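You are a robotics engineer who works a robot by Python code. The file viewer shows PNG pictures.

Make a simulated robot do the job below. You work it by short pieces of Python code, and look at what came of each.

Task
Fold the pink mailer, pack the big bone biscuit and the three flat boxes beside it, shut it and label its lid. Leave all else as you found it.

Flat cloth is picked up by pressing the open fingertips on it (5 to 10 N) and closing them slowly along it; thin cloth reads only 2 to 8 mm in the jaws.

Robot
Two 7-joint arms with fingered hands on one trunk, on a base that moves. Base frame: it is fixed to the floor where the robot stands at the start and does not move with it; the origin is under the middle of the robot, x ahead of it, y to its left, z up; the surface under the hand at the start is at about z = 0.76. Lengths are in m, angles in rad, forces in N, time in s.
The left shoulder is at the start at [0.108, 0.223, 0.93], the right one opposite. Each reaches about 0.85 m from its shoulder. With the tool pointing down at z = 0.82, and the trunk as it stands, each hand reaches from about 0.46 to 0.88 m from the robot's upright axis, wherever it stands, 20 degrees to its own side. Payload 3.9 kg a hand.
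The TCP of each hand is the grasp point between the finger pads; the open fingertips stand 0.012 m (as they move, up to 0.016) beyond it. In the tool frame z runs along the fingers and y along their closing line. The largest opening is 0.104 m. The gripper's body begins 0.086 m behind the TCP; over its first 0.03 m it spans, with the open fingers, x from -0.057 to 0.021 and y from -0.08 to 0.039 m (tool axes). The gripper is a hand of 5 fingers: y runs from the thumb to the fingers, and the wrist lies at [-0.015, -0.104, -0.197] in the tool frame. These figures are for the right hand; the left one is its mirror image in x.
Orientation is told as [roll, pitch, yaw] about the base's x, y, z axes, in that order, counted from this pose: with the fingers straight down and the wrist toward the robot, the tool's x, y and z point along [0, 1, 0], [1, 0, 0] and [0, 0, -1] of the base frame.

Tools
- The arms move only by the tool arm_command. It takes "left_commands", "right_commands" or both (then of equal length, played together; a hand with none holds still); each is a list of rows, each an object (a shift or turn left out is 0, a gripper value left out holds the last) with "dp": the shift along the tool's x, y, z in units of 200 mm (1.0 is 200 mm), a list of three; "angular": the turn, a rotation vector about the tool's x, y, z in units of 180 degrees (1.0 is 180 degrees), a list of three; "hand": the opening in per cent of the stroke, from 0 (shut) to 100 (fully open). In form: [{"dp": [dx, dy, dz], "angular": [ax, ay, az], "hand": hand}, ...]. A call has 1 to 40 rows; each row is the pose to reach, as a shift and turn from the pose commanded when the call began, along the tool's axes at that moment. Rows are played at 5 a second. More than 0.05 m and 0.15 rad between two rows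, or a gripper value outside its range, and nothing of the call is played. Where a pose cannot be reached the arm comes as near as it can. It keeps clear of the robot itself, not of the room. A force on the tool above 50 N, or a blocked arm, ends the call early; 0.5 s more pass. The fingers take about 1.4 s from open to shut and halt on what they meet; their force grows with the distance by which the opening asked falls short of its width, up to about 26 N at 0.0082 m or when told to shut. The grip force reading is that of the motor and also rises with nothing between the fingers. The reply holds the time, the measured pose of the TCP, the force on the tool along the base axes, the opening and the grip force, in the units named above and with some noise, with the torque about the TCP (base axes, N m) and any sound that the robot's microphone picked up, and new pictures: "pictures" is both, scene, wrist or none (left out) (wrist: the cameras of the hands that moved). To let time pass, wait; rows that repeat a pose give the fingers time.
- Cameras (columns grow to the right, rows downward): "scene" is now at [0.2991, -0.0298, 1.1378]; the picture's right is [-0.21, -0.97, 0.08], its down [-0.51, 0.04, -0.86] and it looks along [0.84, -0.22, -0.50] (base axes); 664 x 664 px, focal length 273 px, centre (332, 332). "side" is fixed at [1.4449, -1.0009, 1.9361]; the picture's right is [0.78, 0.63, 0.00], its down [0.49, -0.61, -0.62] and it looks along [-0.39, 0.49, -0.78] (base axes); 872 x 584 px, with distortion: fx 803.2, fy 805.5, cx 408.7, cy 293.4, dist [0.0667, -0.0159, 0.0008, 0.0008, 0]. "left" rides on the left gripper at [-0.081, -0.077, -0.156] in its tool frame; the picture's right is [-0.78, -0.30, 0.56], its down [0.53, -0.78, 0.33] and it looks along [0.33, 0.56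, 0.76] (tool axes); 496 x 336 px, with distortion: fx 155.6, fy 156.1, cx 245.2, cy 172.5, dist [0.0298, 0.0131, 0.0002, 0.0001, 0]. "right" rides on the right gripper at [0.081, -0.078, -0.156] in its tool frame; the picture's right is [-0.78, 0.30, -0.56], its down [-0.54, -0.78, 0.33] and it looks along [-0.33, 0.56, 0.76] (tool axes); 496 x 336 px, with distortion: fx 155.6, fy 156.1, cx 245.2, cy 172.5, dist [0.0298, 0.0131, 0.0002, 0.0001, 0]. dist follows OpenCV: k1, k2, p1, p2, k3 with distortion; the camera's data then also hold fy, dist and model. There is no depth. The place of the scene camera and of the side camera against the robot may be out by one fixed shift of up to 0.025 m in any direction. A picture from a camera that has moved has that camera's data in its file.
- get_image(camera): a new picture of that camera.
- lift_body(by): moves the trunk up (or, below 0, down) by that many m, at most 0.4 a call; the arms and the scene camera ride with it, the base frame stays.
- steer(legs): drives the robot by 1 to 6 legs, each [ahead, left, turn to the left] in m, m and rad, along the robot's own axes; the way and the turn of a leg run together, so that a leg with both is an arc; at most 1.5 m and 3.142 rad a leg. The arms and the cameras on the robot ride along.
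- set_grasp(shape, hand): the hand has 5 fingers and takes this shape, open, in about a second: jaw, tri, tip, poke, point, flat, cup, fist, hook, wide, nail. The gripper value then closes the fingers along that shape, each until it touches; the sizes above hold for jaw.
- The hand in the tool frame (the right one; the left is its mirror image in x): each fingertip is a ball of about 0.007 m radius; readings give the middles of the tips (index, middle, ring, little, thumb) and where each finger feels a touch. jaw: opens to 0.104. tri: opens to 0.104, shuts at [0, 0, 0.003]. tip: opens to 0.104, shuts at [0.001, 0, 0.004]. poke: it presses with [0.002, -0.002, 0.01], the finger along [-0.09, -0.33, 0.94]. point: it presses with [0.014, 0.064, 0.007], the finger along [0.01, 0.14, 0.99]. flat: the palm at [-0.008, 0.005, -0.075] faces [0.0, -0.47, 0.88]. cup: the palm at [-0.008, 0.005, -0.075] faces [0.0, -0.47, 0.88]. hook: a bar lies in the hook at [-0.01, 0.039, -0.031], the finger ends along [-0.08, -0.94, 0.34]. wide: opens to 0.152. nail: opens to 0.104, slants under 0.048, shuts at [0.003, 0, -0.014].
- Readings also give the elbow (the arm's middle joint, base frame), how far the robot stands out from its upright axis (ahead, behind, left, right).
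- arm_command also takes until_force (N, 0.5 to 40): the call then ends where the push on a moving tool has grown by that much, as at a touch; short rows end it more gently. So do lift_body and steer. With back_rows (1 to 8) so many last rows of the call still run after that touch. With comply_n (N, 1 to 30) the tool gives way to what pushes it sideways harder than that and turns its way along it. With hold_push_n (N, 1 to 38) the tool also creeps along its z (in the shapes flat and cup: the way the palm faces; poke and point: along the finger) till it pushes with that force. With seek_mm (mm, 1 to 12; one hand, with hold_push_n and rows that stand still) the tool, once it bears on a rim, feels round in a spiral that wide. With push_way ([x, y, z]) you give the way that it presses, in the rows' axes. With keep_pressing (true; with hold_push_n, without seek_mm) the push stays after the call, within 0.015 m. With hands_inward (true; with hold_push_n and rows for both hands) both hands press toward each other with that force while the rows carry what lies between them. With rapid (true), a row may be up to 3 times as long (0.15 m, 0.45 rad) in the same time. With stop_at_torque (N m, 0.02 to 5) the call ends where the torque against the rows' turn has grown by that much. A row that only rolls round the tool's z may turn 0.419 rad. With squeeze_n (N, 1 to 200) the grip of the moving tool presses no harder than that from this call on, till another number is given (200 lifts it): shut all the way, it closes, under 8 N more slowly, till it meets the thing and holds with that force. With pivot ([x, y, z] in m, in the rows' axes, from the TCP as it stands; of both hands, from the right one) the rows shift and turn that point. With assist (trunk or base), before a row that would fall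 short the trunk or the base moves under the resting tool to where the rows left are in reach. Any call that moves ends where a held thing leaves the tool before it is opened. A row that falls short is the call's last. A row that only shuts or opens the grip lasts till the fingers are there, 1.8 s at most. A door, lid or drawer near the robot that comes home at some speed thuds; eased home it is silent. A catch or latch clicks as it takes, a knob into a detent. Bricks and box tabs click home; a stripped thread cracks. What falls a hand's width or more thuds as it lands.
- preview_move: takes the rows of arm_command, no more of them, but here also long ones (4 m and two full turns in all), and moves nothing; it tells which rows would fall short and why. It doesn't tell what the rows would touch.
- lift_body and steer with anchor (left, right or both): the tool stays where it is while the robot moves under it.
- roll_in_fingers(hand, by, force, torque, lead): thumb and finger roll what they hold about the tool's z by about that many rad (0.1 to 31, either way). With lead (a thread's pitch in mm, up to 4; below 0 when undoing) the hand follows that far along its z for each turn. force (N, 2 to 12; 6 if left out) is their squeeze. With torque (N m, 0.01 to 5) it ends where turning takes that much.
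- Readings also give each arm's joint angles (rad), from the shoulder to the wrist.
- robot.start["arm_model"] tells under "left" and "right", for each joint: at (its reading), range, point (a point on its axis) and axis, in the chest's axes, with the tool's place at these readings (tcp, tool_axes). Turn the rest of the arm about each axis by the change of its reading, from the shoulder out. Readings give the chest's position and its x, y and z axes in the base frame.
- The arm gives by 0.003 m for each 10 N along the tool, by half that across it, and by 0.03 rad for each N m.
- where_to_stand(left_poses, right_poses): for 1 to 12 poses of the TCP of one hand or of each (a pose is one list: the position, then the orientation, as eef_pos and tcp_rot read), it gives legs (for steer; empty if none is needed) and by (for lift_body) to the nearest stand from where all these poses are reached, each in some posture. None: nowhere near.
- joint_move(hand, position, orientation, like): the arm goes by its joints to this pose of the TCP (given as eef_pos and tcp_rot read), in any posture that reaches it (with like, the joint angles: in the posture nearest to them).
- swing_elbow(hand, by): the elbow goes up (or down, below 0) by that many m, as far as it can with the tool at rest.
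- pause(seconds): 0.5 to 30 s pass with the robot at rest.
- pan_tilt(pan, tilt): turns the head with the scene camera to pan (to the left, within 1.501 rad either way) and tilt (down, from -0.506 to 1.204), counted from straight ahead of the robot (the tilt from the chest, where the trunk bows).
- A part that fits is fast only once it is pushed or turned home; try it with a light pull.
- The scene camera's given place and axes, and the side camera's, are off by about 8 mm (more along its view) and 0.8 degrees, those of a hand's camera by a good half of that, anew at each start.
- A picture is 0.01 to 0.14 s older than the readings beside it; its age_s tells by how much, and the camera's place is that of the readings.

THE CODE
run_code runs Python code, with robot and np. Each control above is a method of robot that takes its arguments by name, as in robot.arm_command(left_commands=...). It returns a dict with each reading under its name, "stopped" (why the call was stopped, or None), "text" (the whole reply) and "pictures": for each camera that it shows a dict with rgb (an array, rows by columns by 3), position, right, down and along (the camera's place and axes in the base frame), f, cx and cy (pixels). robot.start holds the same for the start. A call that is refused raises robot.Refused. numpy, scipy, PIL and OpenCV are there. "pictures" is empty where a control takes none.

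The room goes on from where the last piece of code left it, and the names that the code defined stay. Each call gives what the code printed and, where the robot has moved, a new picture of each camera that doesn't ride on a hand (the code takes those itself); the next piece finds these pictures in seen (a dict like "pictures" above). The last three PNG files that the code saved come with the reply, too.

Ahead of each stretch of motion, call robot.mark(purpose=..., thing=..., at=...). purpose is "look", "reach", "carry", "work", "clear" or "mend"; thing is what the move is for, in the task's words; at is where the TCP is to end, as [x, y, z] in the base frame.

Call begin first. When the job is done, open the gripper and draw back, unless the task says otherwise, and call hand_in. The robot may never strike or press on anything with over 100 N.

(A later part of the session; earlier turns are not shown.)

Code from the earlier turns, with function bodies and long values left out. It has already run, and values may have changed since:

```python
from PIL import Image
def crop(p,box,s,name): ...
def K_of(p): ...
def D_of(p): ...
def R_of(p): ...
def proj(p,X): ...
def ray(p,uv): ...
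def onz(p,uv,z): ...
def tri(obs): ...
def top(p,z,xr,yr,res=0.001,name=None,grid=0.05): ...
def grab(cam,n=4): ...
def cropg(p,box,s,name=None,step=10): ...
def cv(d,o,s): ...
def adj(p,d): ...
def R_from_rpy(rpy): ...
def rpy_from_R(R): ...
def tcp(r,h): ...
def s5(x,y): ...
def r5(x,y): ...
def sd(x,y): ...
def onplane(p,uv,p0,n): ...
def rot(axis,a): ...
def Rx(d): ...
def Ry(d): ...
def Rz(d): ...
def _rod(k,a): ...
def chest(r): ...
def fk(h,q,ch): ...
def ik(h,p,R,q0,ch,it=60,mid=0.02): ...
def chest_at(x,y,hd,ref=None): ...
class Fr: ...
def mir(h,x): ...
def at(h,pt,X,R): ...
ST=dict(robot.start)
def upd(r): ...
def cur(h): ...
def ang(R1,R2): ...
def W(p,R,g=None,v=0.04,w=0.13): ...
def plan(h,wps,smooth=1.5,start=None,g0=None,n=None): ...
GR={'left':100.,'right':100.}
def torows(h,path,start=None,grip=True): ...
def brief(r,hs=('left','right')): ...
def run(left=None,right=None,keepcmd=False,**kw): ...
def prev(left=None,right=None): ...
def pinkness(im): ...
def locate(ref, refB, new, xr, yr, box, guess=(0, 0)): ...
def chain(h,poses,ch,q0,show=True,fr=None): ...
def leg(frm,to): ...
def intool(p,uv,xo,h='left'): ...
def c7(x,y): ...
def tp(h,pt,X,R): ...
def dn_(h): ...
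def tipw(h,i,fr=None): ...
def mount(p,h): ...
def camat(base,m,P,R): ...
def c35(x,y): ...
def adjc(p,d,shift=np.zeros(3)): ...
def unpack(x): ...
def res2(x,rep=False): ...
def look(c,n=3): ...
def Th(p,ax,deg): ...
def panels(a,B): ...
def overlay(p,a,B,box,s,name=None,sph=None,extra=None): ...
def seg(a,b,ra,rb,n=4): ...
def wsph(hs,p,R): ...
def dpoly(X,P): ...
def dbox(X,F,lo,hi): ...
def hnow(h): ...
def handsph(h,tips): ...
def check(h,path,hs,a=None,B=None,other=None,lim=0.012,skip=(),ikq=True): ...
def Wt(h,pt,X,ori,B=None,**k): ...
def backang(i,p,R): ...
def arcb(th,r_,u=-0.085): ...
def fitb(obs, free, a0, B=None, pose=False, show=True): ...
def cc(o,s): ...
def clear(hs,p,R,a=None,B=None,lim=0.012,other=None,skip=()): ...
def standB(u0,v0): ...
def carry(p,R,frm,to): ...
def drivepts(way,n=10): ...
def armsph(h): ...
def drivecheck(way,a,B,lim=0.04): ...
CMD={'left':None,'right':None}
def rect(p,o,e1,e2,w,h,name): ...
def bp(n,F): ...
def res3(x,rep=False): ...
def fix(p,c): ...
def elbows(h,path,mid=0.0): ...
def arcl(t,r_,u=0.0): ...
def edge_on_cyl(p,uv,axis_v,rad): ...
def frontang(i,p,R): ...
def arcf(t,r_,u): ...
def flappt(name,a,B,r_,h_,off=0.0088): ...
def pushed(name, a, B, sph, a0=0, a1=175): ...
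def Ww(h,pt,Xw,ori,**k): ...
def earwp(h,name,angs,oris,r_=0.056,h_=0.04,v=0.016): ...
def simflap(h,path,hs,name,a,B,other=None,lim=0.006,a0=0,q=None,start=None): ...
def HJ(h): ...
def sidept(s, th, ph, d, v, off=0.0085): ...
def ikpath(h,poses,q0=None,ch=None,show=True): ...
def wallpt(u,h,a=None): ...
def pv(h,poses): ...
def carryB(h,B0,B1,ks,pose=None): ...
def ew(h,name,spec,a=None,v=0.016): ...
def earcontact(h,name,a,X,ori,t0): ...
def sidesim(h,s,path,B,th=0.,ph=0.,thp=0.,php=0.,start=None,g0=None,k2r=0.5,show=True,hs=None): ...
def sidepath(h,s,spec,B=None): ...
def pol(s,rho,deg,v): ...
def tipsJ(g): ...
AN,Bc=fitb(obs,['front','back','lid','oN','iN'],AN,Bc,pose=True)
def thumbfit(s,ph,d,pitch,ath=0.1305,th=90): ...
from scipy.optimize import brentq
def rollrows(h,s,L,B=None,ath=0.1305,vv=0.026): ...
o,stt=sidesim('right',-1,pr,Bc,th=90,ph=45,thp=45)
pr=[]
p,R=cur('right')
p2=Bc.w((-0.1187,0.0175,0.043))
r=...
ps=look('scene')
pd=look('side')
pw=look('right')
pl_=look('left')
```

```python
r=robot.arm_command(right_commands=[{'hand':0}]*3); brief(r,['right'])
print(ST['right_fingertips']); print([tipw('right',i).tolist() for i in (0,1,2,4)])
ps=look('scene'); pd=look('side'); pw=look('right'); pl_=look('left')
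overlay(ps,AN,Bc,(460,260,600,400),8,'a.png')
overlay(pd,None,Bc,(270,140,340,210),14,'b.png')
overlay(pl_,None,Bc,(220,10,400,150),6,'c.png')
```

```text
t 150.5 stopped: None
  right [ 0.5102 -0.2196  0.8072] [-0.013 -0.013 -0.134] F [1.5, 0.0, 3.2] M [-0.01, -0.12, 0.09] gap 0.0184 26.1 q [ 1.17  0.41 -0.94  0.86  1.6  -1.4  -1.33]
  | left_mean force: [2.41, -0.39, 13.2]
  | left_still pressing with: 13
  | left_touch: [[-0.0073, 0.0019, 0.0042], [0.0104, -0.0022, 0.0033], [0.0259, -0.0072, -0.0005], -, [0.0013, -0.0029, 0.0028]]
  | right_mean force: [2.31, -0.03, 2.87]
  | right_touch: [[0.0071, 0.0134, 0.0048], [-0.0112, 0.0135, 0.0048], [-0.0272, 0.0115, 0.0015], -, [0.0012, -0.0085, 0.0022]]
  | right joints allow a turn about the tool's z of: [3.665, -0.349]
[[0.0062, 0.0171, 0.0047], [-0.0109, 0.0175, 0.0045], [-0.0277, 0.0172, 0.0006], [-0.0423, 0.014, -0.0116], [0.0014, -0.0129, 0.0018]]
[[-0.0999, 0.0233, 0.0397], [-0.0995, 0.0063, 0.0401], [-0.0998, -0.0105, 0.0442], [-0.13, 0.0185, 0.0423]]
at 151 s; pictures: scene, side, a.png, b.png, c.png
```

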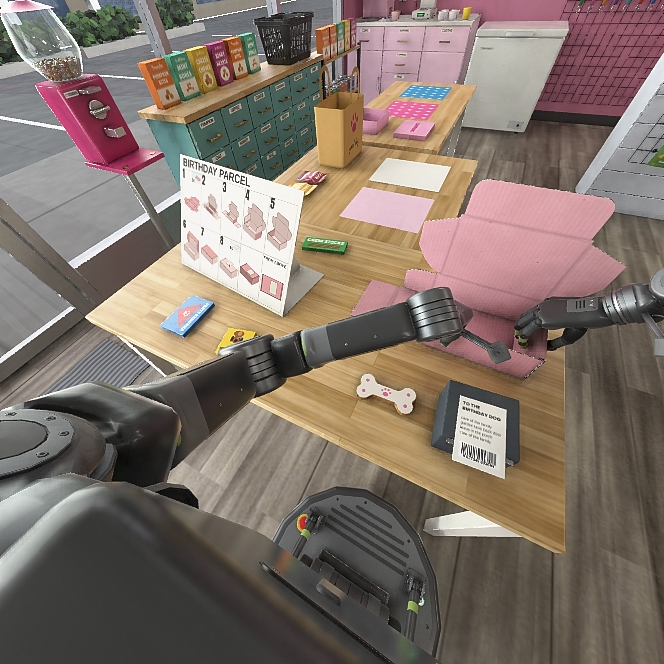

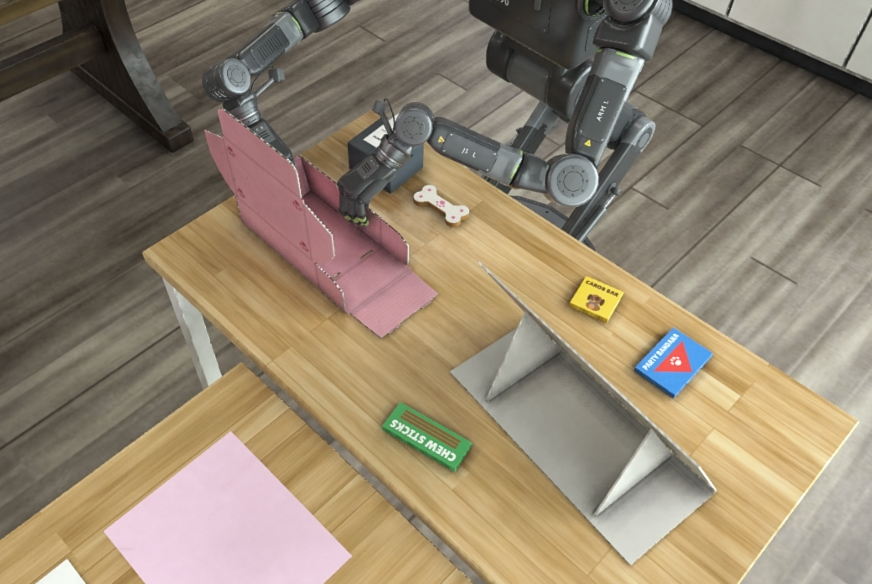

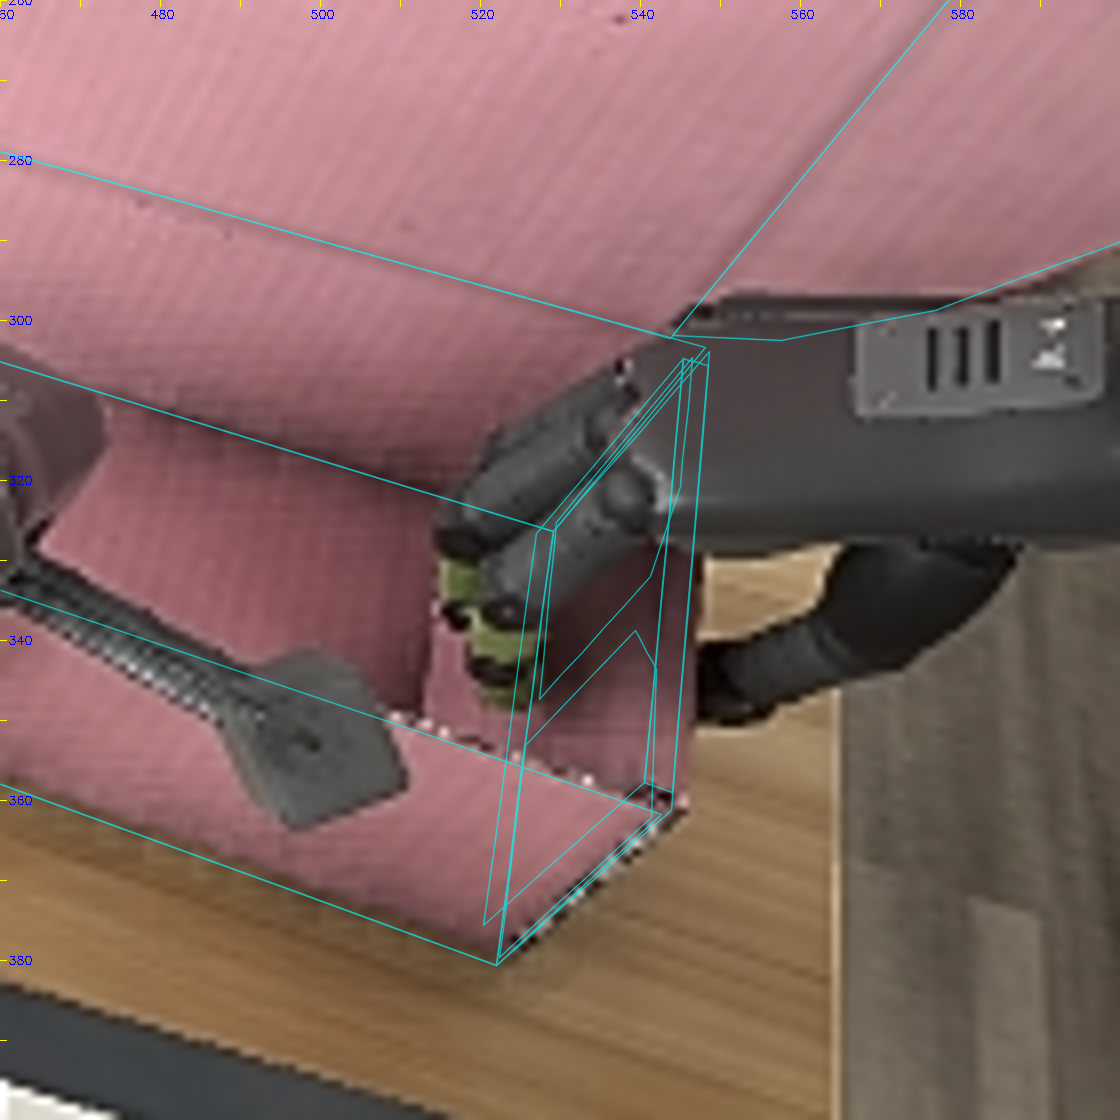

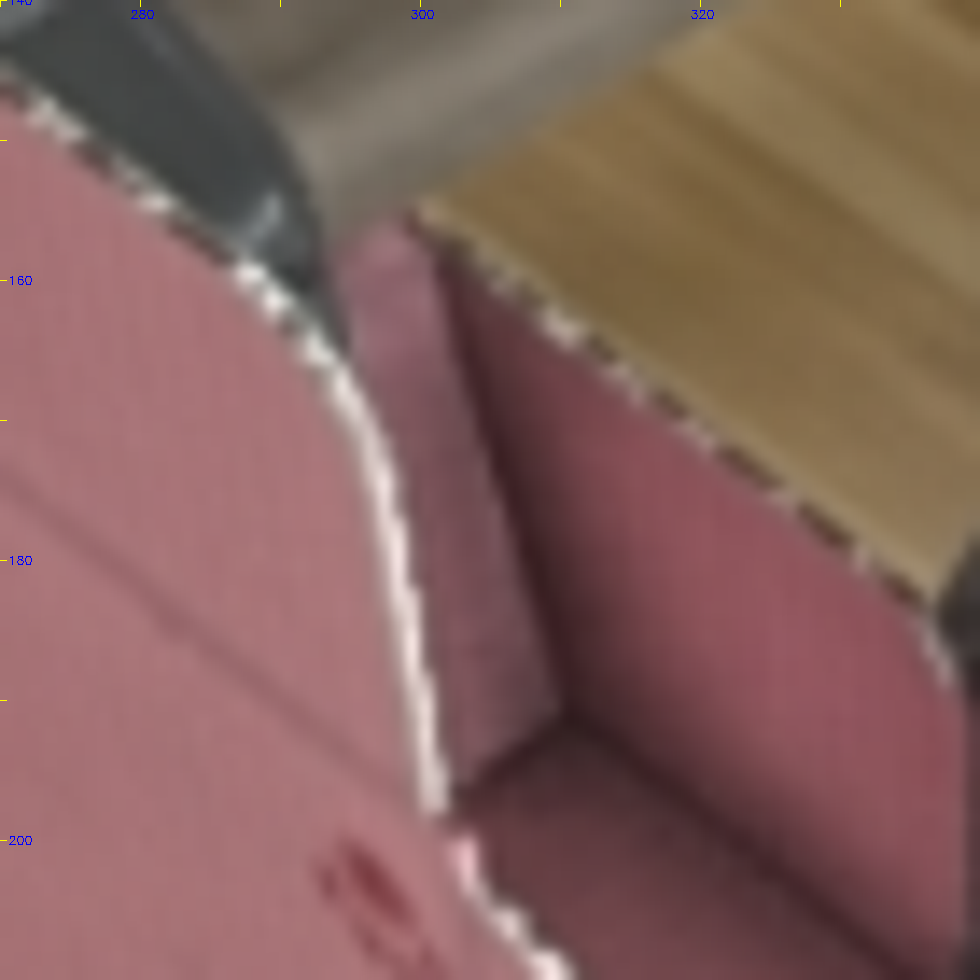

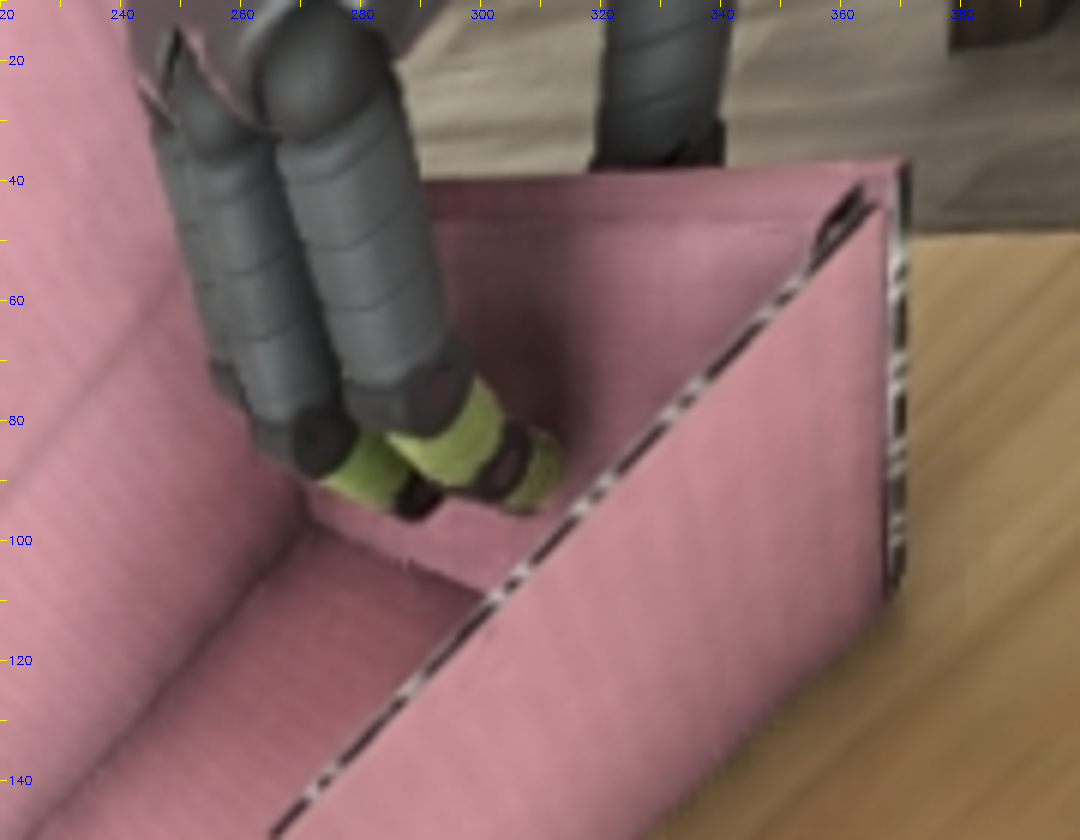

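```python
def onv(p,uv,v):
    o=p['position']; d=ray(p,uv); d=np.ravel(d); a=Bc.l(o); b=Bc.l(o+d)-a; t=(v-a[1])/b[1]; return np.round(a+t*b,4)
print('side bottom front corner',onv(pd,(310.3,190.8),0.073),' L cam bottom back corner',onv(pl_,(270.3,96.5),-0.073))
print('L cam: outer top front',onv(pl_,(370,37.5),0.0807),'outer bottom',onv(pl_,(369,109),0.0807),'strip inner end',onv(pl_,(356,49),0.075),'strip outer end',onv(pl_,(362,41.5),0.075))
def enh(im):
    im=im.astype(float); lo,hi=np.percentile(im,1),np.percentile(im,99.5); return np.clip(((im-lo)/(hi-lo)).clip(0,1)**0.7*255,0,255).astype(np.uint8)
Image.fromarray(enh(cropg(pw,(160,90,300,230),8))).save('a.png')
Image.fromarray(enh(cropg(pl_,(255,75,325,125),15))).save('b.png')
Image.fromarray(enh(cropg(pl_,(335,25,385,70),20))).save('c.png')
```

```text
side bottom front corner [-0.0962  0.073  -0.0002]  L cam bottom back corner [-0.0908 -0.073   0.0081]
L cam: outer top front [-0.1237  0.0807  0.0799] outer bottom [-0.1219  0.0807  0.0054] strip inner end [-0.1179  0.075   0.0767] strip outer end [-0.1232  0.075   0.0776]
at 151 s; pictures: a.png, b.png, c.png
```

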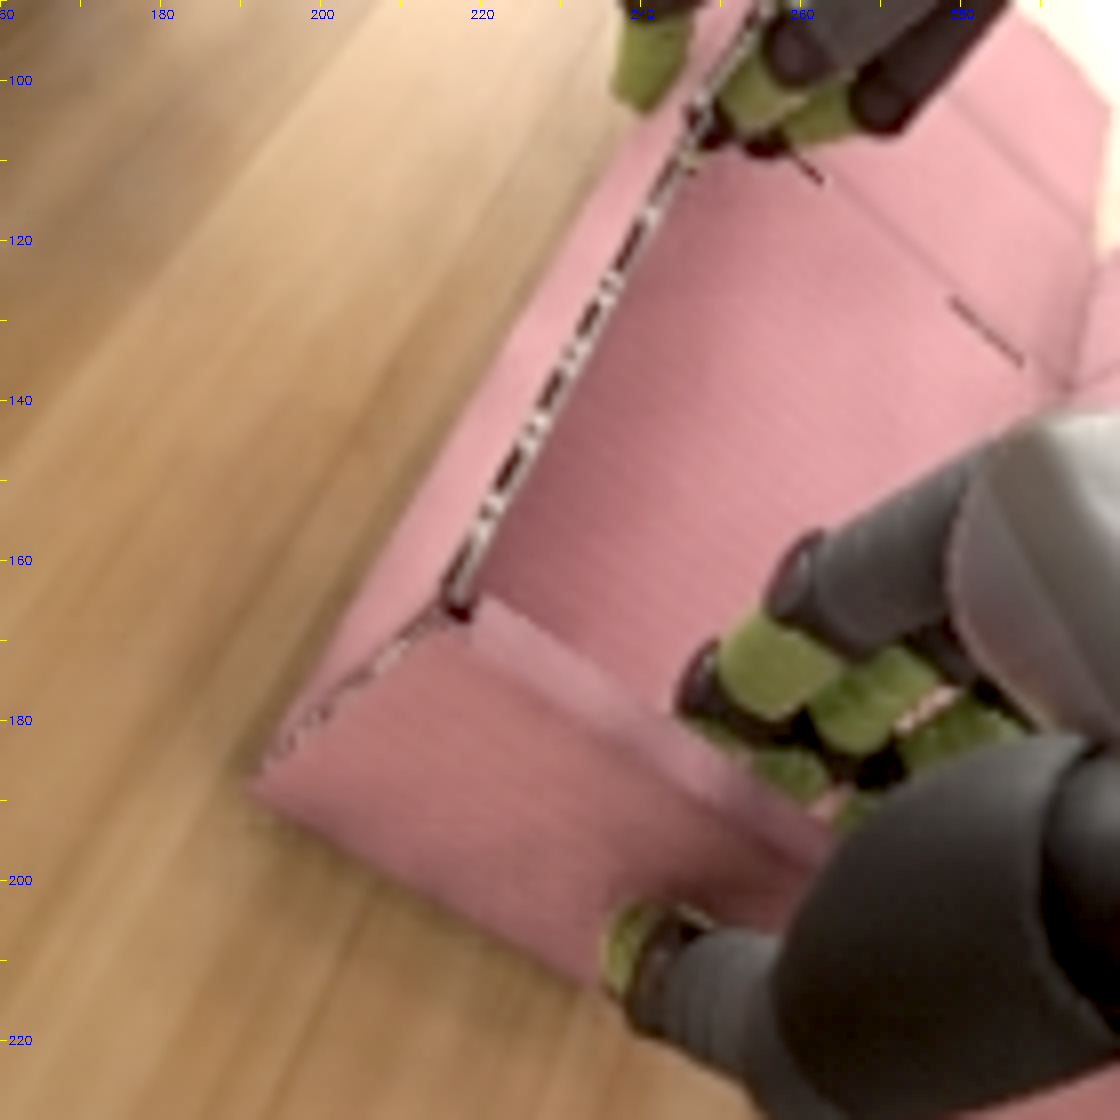

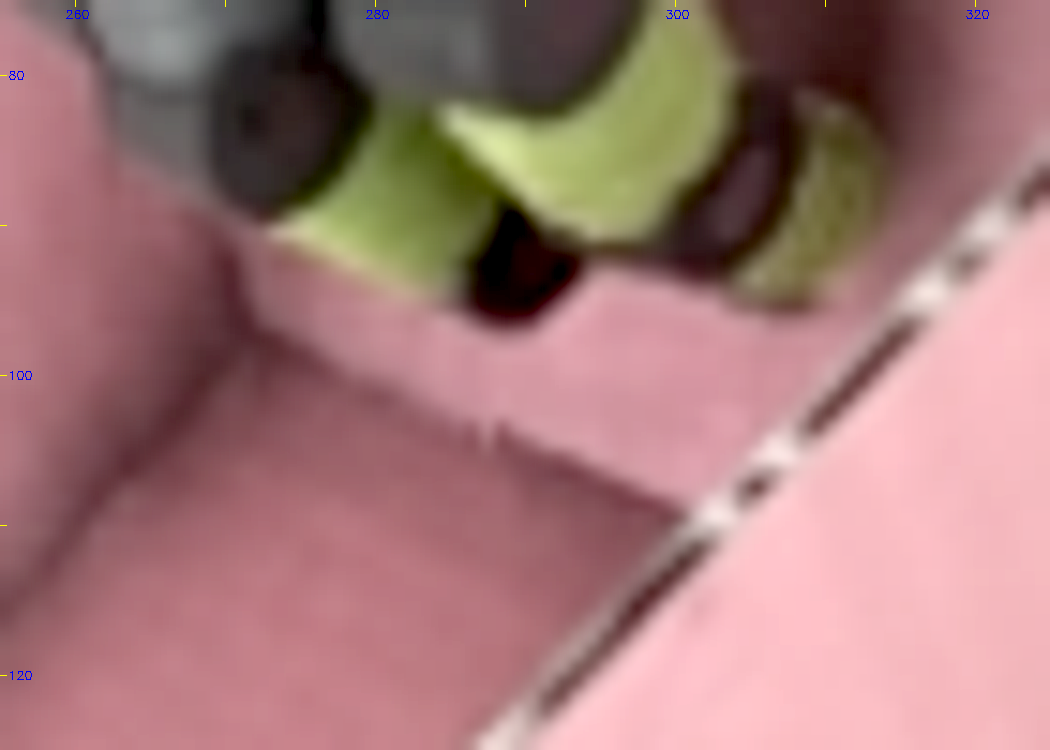

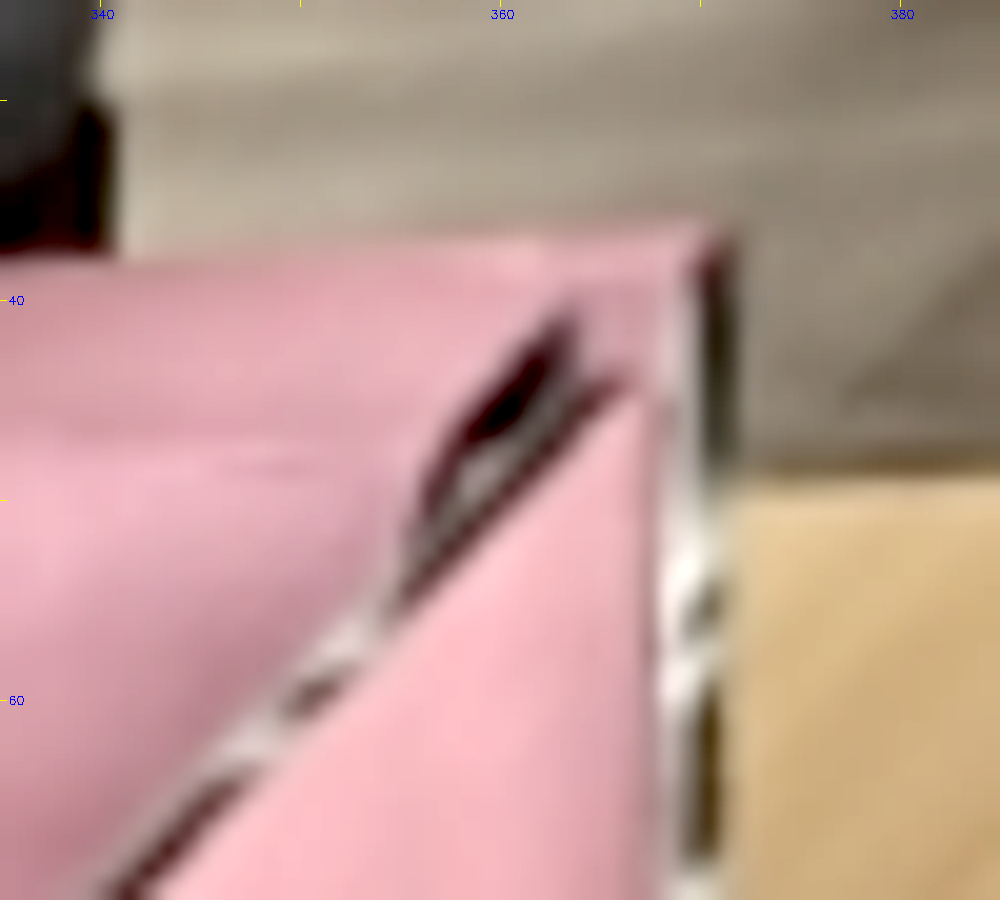

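```python
p,R=cur('right')
pr=[(p+np.array([0,0,0.0005*k])+Bc.w((0.0005*k,0,0))-Bc.c,rot(R[:,0],np.radians(-4*k))@R,0.0) for k in (1,2,3)]
print([np.round(Bc.l(Bc.c+x[1][:,1]),2) for x in pr])
if pr[-1][1][2,1]<0: pr=[(x[0],rot(R[:,0],np.radians(4*(k+1)))@R,0.0) for k,x in enumerate(pr)]
print([np.round(Bc.l(Bc.c+x[1][:,1]),2) for x in pr])
robot.mark(purpose='work',thing='pink mailer (right inner panel, tabs home)',at=pr[-1][0].tolist())
r=run(right=pr,keepcmd=True)
print(ST['right_fingertips']); print([tipw('right',i).tolist() for i in (0,1,2,4)])
ps=look('scene'); pd=look('side'); pw=look('right'); pl_=look('left')
overlay(ps,AN,Bc,(460,260,600,400),8,'a.png')
overlay(pl_,None,Bc,(220,10,400,150),6,'c.png')
```

```text
[array([1.  , 0.  , 0.08]), array([0.99, 0.  , 0.15]), array([0.98, 0.  , 0.22])]
[array([1.  , 0.  , 0.08]), array([0.99, 0.  , 0.15]), array([0.98, 0.  , 0.22])]
t 151.6 stopped: None
  right [ 0.5078 -0.2185  0.8064] [-0.011 -0.212 -0.134] F [-4.5, -0.6, 0.2] M [-0.01, 0.18, 0.17] gap 0.0171 25.5 q [ 1.12  0.41 -0.83  0.76  1.74 -1.42 -1.48]
  | left_still pressing with: 13
  | left_touch: [[-0.0069, 0.0015, 0.0046], [0.0091, -0.0033, 0.0032], [0.0264, -0.0074, -0.0006], -, [0.0008, -0.0022, 0.0019]]
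  | right_touch: [[0.0059, 0.011, 0.0044], [-0.0103, 0.0109, 0.0032], [-0.0272, 0.0108, -0.0006], [-0.0418, 0.0107, -0.0116], [0.0011, -0.0053, 0.0018]]
  | right joints allow a turn about the tool's z of: [3.665, -0.349]
[[0.0065, 0.0151, 0.0036], [-0.0096, 0.0158, 0.0045], [-0.0271, 0.0174, -0.0019], [-0.0427, 0.0143, -0.0117], [0.001, -0.0094, 0.0007]]
[[-0.1041, 0.0244, 0.043], [-0.1032, 0.0083, 0.0425], [-0.103, -0.0091, 0.0493], [-0.1287, 0.0189, 0.0408]]
at 152 s; pictures: scene, side, a.png, c.png
```

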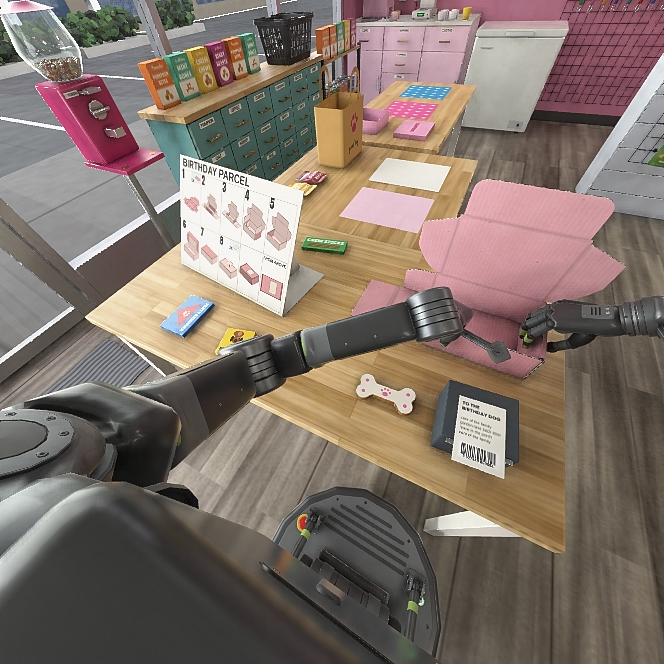

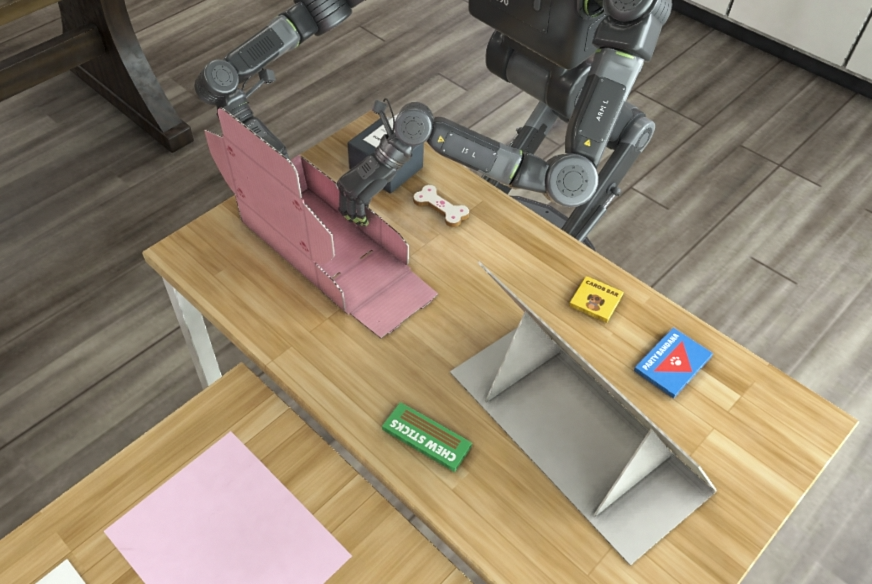

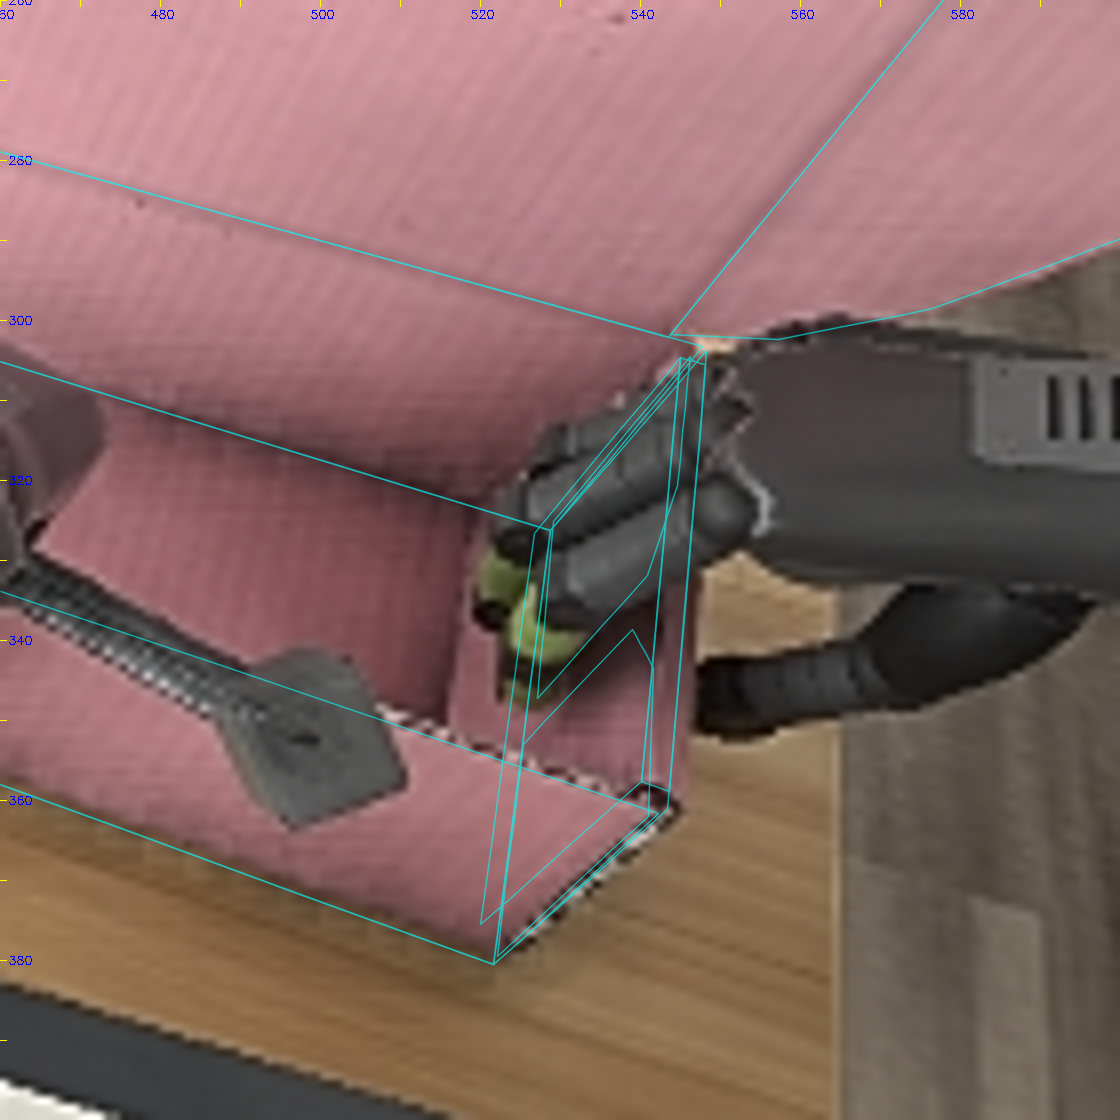

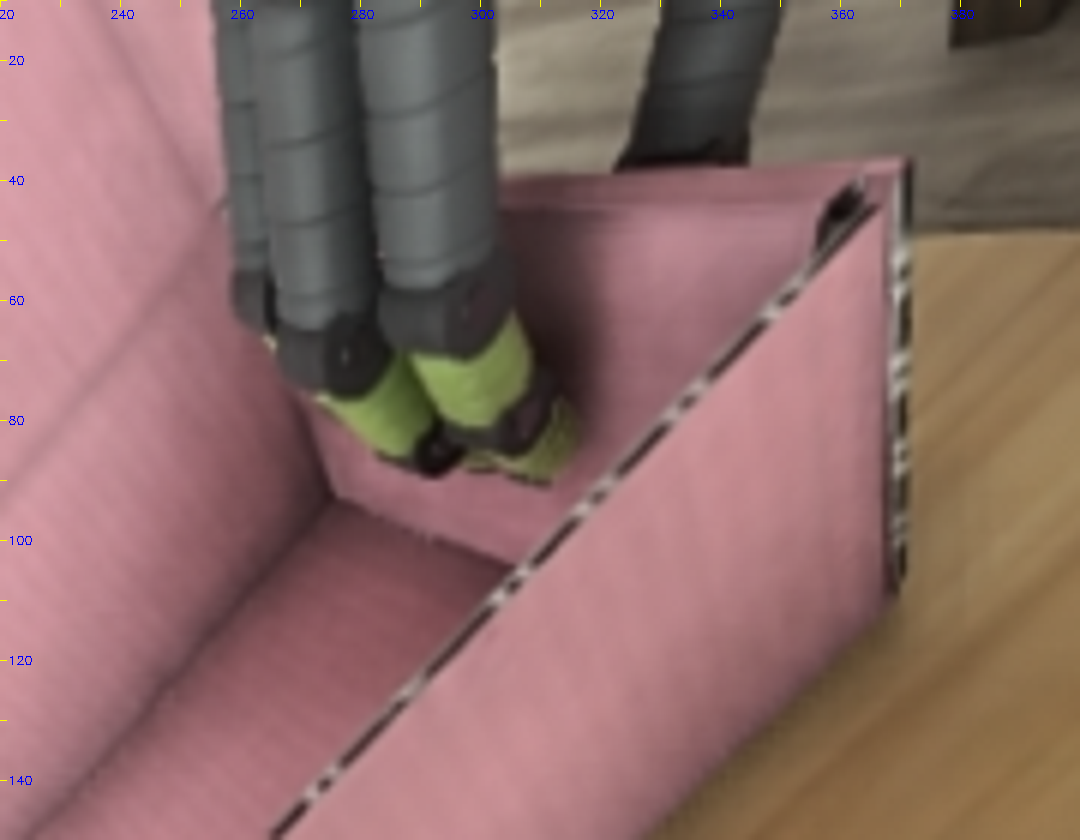

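```python
p,R=cur('right')
pr=[(p+np.array([0,0,0.0002*k])+Bc.w((-0.0004*k,0,0))-Bc.c,rot(R[:,0],np.radians(-3.5*k))@R,0.0) for k in (1,2,3)]
print([np.round(Bc.l(Bc.c+x[1][:,1]),2) for x in pr])
r=run(right=pr,keepcmd=True)
print(ST['right_fingertips']); print([tipw('right',i).tolist() for i in (0,1,2,4)])
ps=look('scene'); pd=look('side'); pw=look('right'); pl_=look('left')
overlay(ps,AN,Bc,(460,260,600,400),8,'a.png')
overlay(pl_,None,Bc,(220,10,400,150),6,'c.png')
```

```text
[array([0.96, 0.  , 0.27]), array([0.94, 0.  , 0.33]), array([0.92, 0.  , 0.39])]
t 154.4 stopped: None
  right [ 0.5053 -0.2176  0.8057] [-0.007 -0.387 -0.129] F [-5.7, -0.1, 0.5] M [0.12, 0.29, 0.3] gap 0.0149 26.1 q [ 1.1   0.38 -0.74  0.62  1.84 -1.48 -1.64]
  | left_still pressing with: 13
  | left_touch: [[-0.0077, 0.001, 0.005], [0.0093, -0.0029, 0.0032], [0.0264, -0.0075, -0.0006], -, [0.0012, -0.0035, 0.0019]]
  | right_touch: [[0.0057, 0.006, 0.001], [-0.0114, 0.0058, -0.0002], [-0.027, 0.0073, -0.0028], [-0.0435, 0.0123, -0.0135], [0.0013, -0.0051, 0.0018]]
  | right joints allow a turn about the tool's z of: [3.84, -0.175]
[[0.0054, 0.0097, 0.0015], [-0.011, 0.0112, 0.002], [-0.027, 0.0119, 0.0003], [-0.0427, 0.0143, -0.0117], [0.0009, -0.0095, 0.0008]]
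[[-0.1127, 0.0239, 0.045], [-0.111, 0.0076, 0.0452], [-0.1109, -0.0084, 0.0471], [-0.1307, 0.0193, 0.0384]]
at 154 s; pictures: scene, side, a.png, c.png
```

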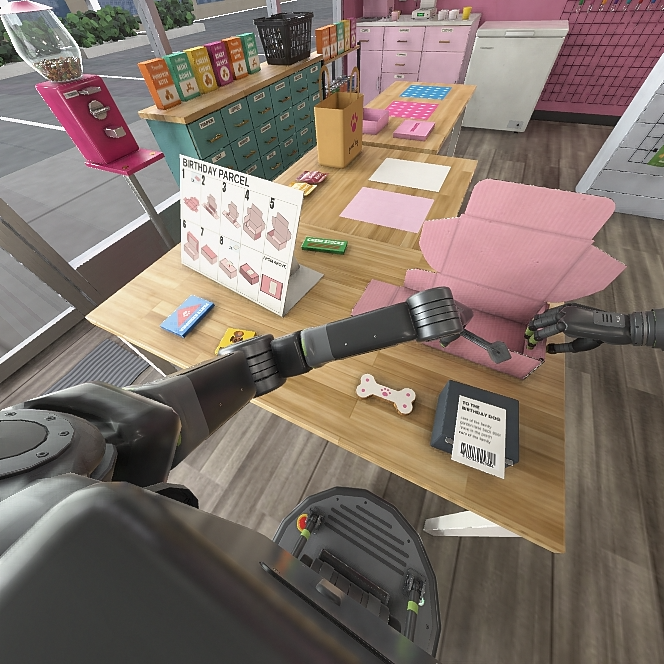

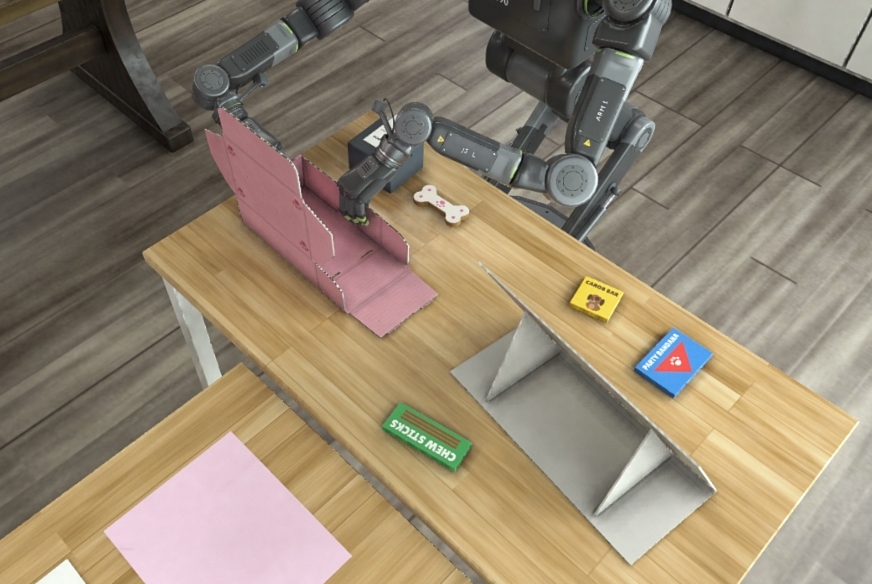

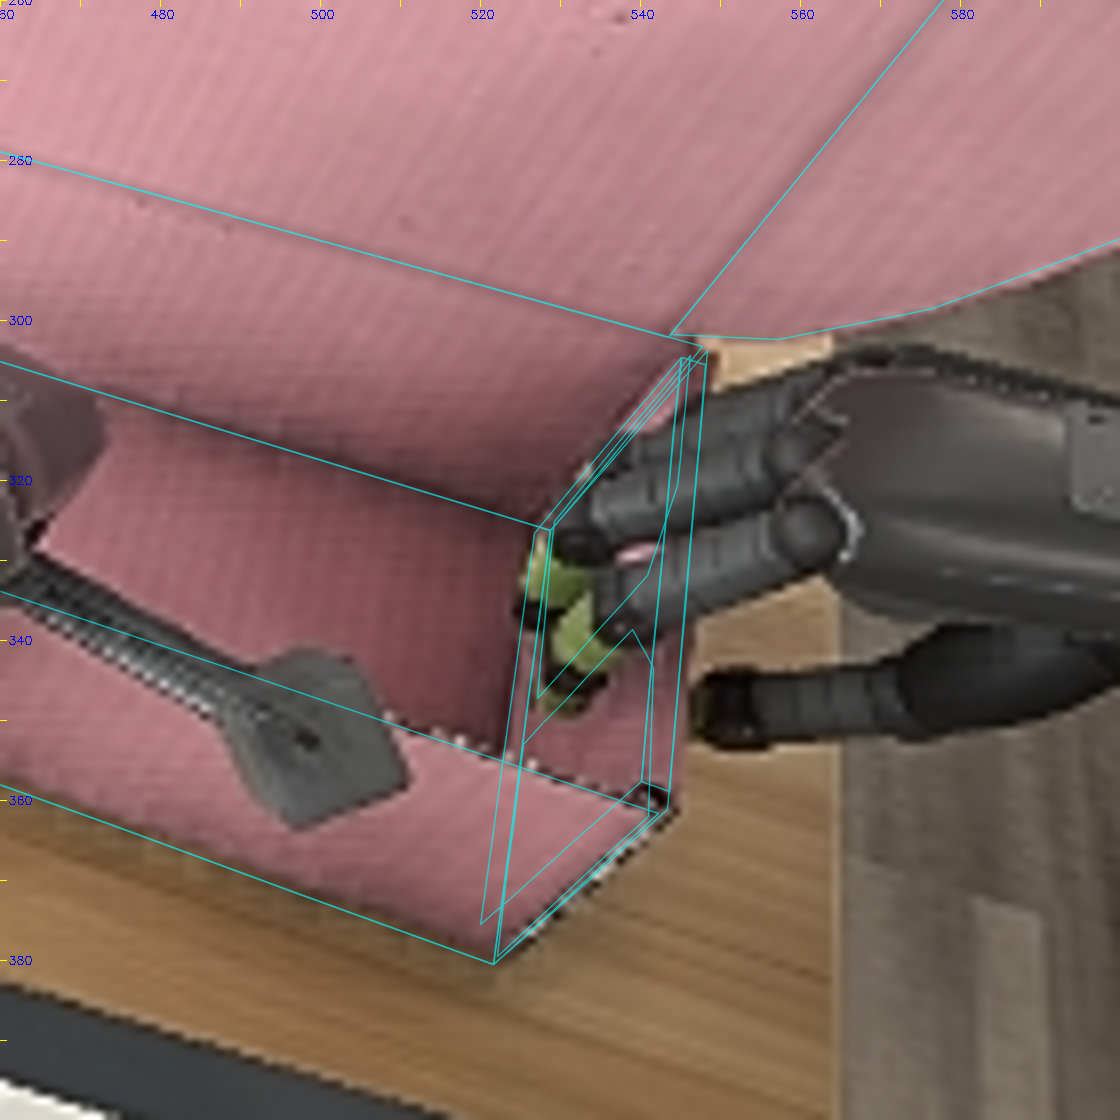

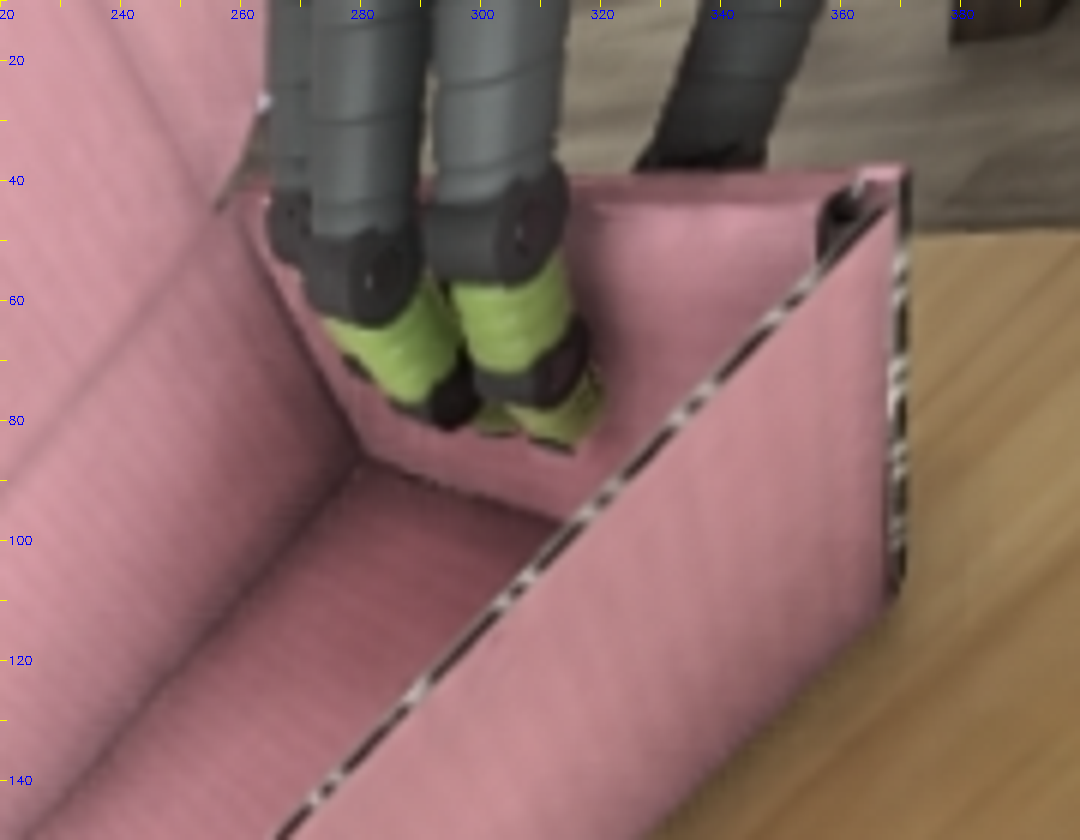

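```python
print([l for l in r['text'].split('\n') if 'sound' in l.lower() or 'click' in l.lower() or 'hear' in l.lower()])
p,R=cur('right')
pr=[(p+np.array([0,0,-0.0005*k])+Bc.w((-0.0001*k,0,0))-Bc.c,rot(R[:,0],np.radians(5.5*k))@R,0.0) for k in (1,2,3,4)]
r=run(right=pr,keepcmd=True)
print([l for l in r['text'].split('\n') if 'sound' in l.lower() or 'click' in l.lower() or 'hear' in l.lower()])
print(ST['right_fingertips']); print([tipw('right',i).tolist() for i in (0,1,2,4)])
ps=look('scene'); pd=look('side'); pw=look('right'); pl_=look('left')
overlay(ps,AN,Bc,(460,260,600,400),8,'a.png')
overlay(pl_,None,Bc,(220,10,400,150),6,'c.png')
```

```text
[]
t 155.7 stopped: None
  right [ 0.5078 -0.2179  0.8062] [-0.015 -0.02  -0.136] F [-4.6, 0.3, 2.9] M [-0.03, -0.03, 0.09] gap 0.0111 25.9 q [ 1.15  0.41 -0.91  0.87  1.58 -1.4  -1.33]
  | left_still pressing with: 13
  | left_touch: [[-0.0075, 0.001, 0.0048], [0.0104, -0.0029, 0.0035], [0.0266, -0.0069, -0.0012], -, [0.0012, -0.0041, 0.002]]
  | right_touch: [[0.006, 0.0052, 0.0021], [-0.011, 0.0044, 0.0023], [-0.0268, 0.0052, -0.0012], [-0.042, 0.0053, -0.0134], [0.0011, -0.0041, 0.0007]]
  | right joints allow a turn about the tool's z of: [3.665, -0.349]
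  | heard: click, click
['heard: click, click']
[[0.0054, 0.0097, 0.0015], [-0.0104, 0.01, 0.0024], [-0.0272, 0.0112, -0.0016], [-0.0412, 0.0108, -0.0128], [0.0009, -0.0093, 0.0006]]
[[-0.11, 0.0239, 0.0419], [-0.1096, 0.0081, 0.0412], [-0.1085, -0.0086, 0.0455], [-0.129, 0.0194, 0.0424]]
at 156 s; pictures: scene, side, a.png, c.png
```

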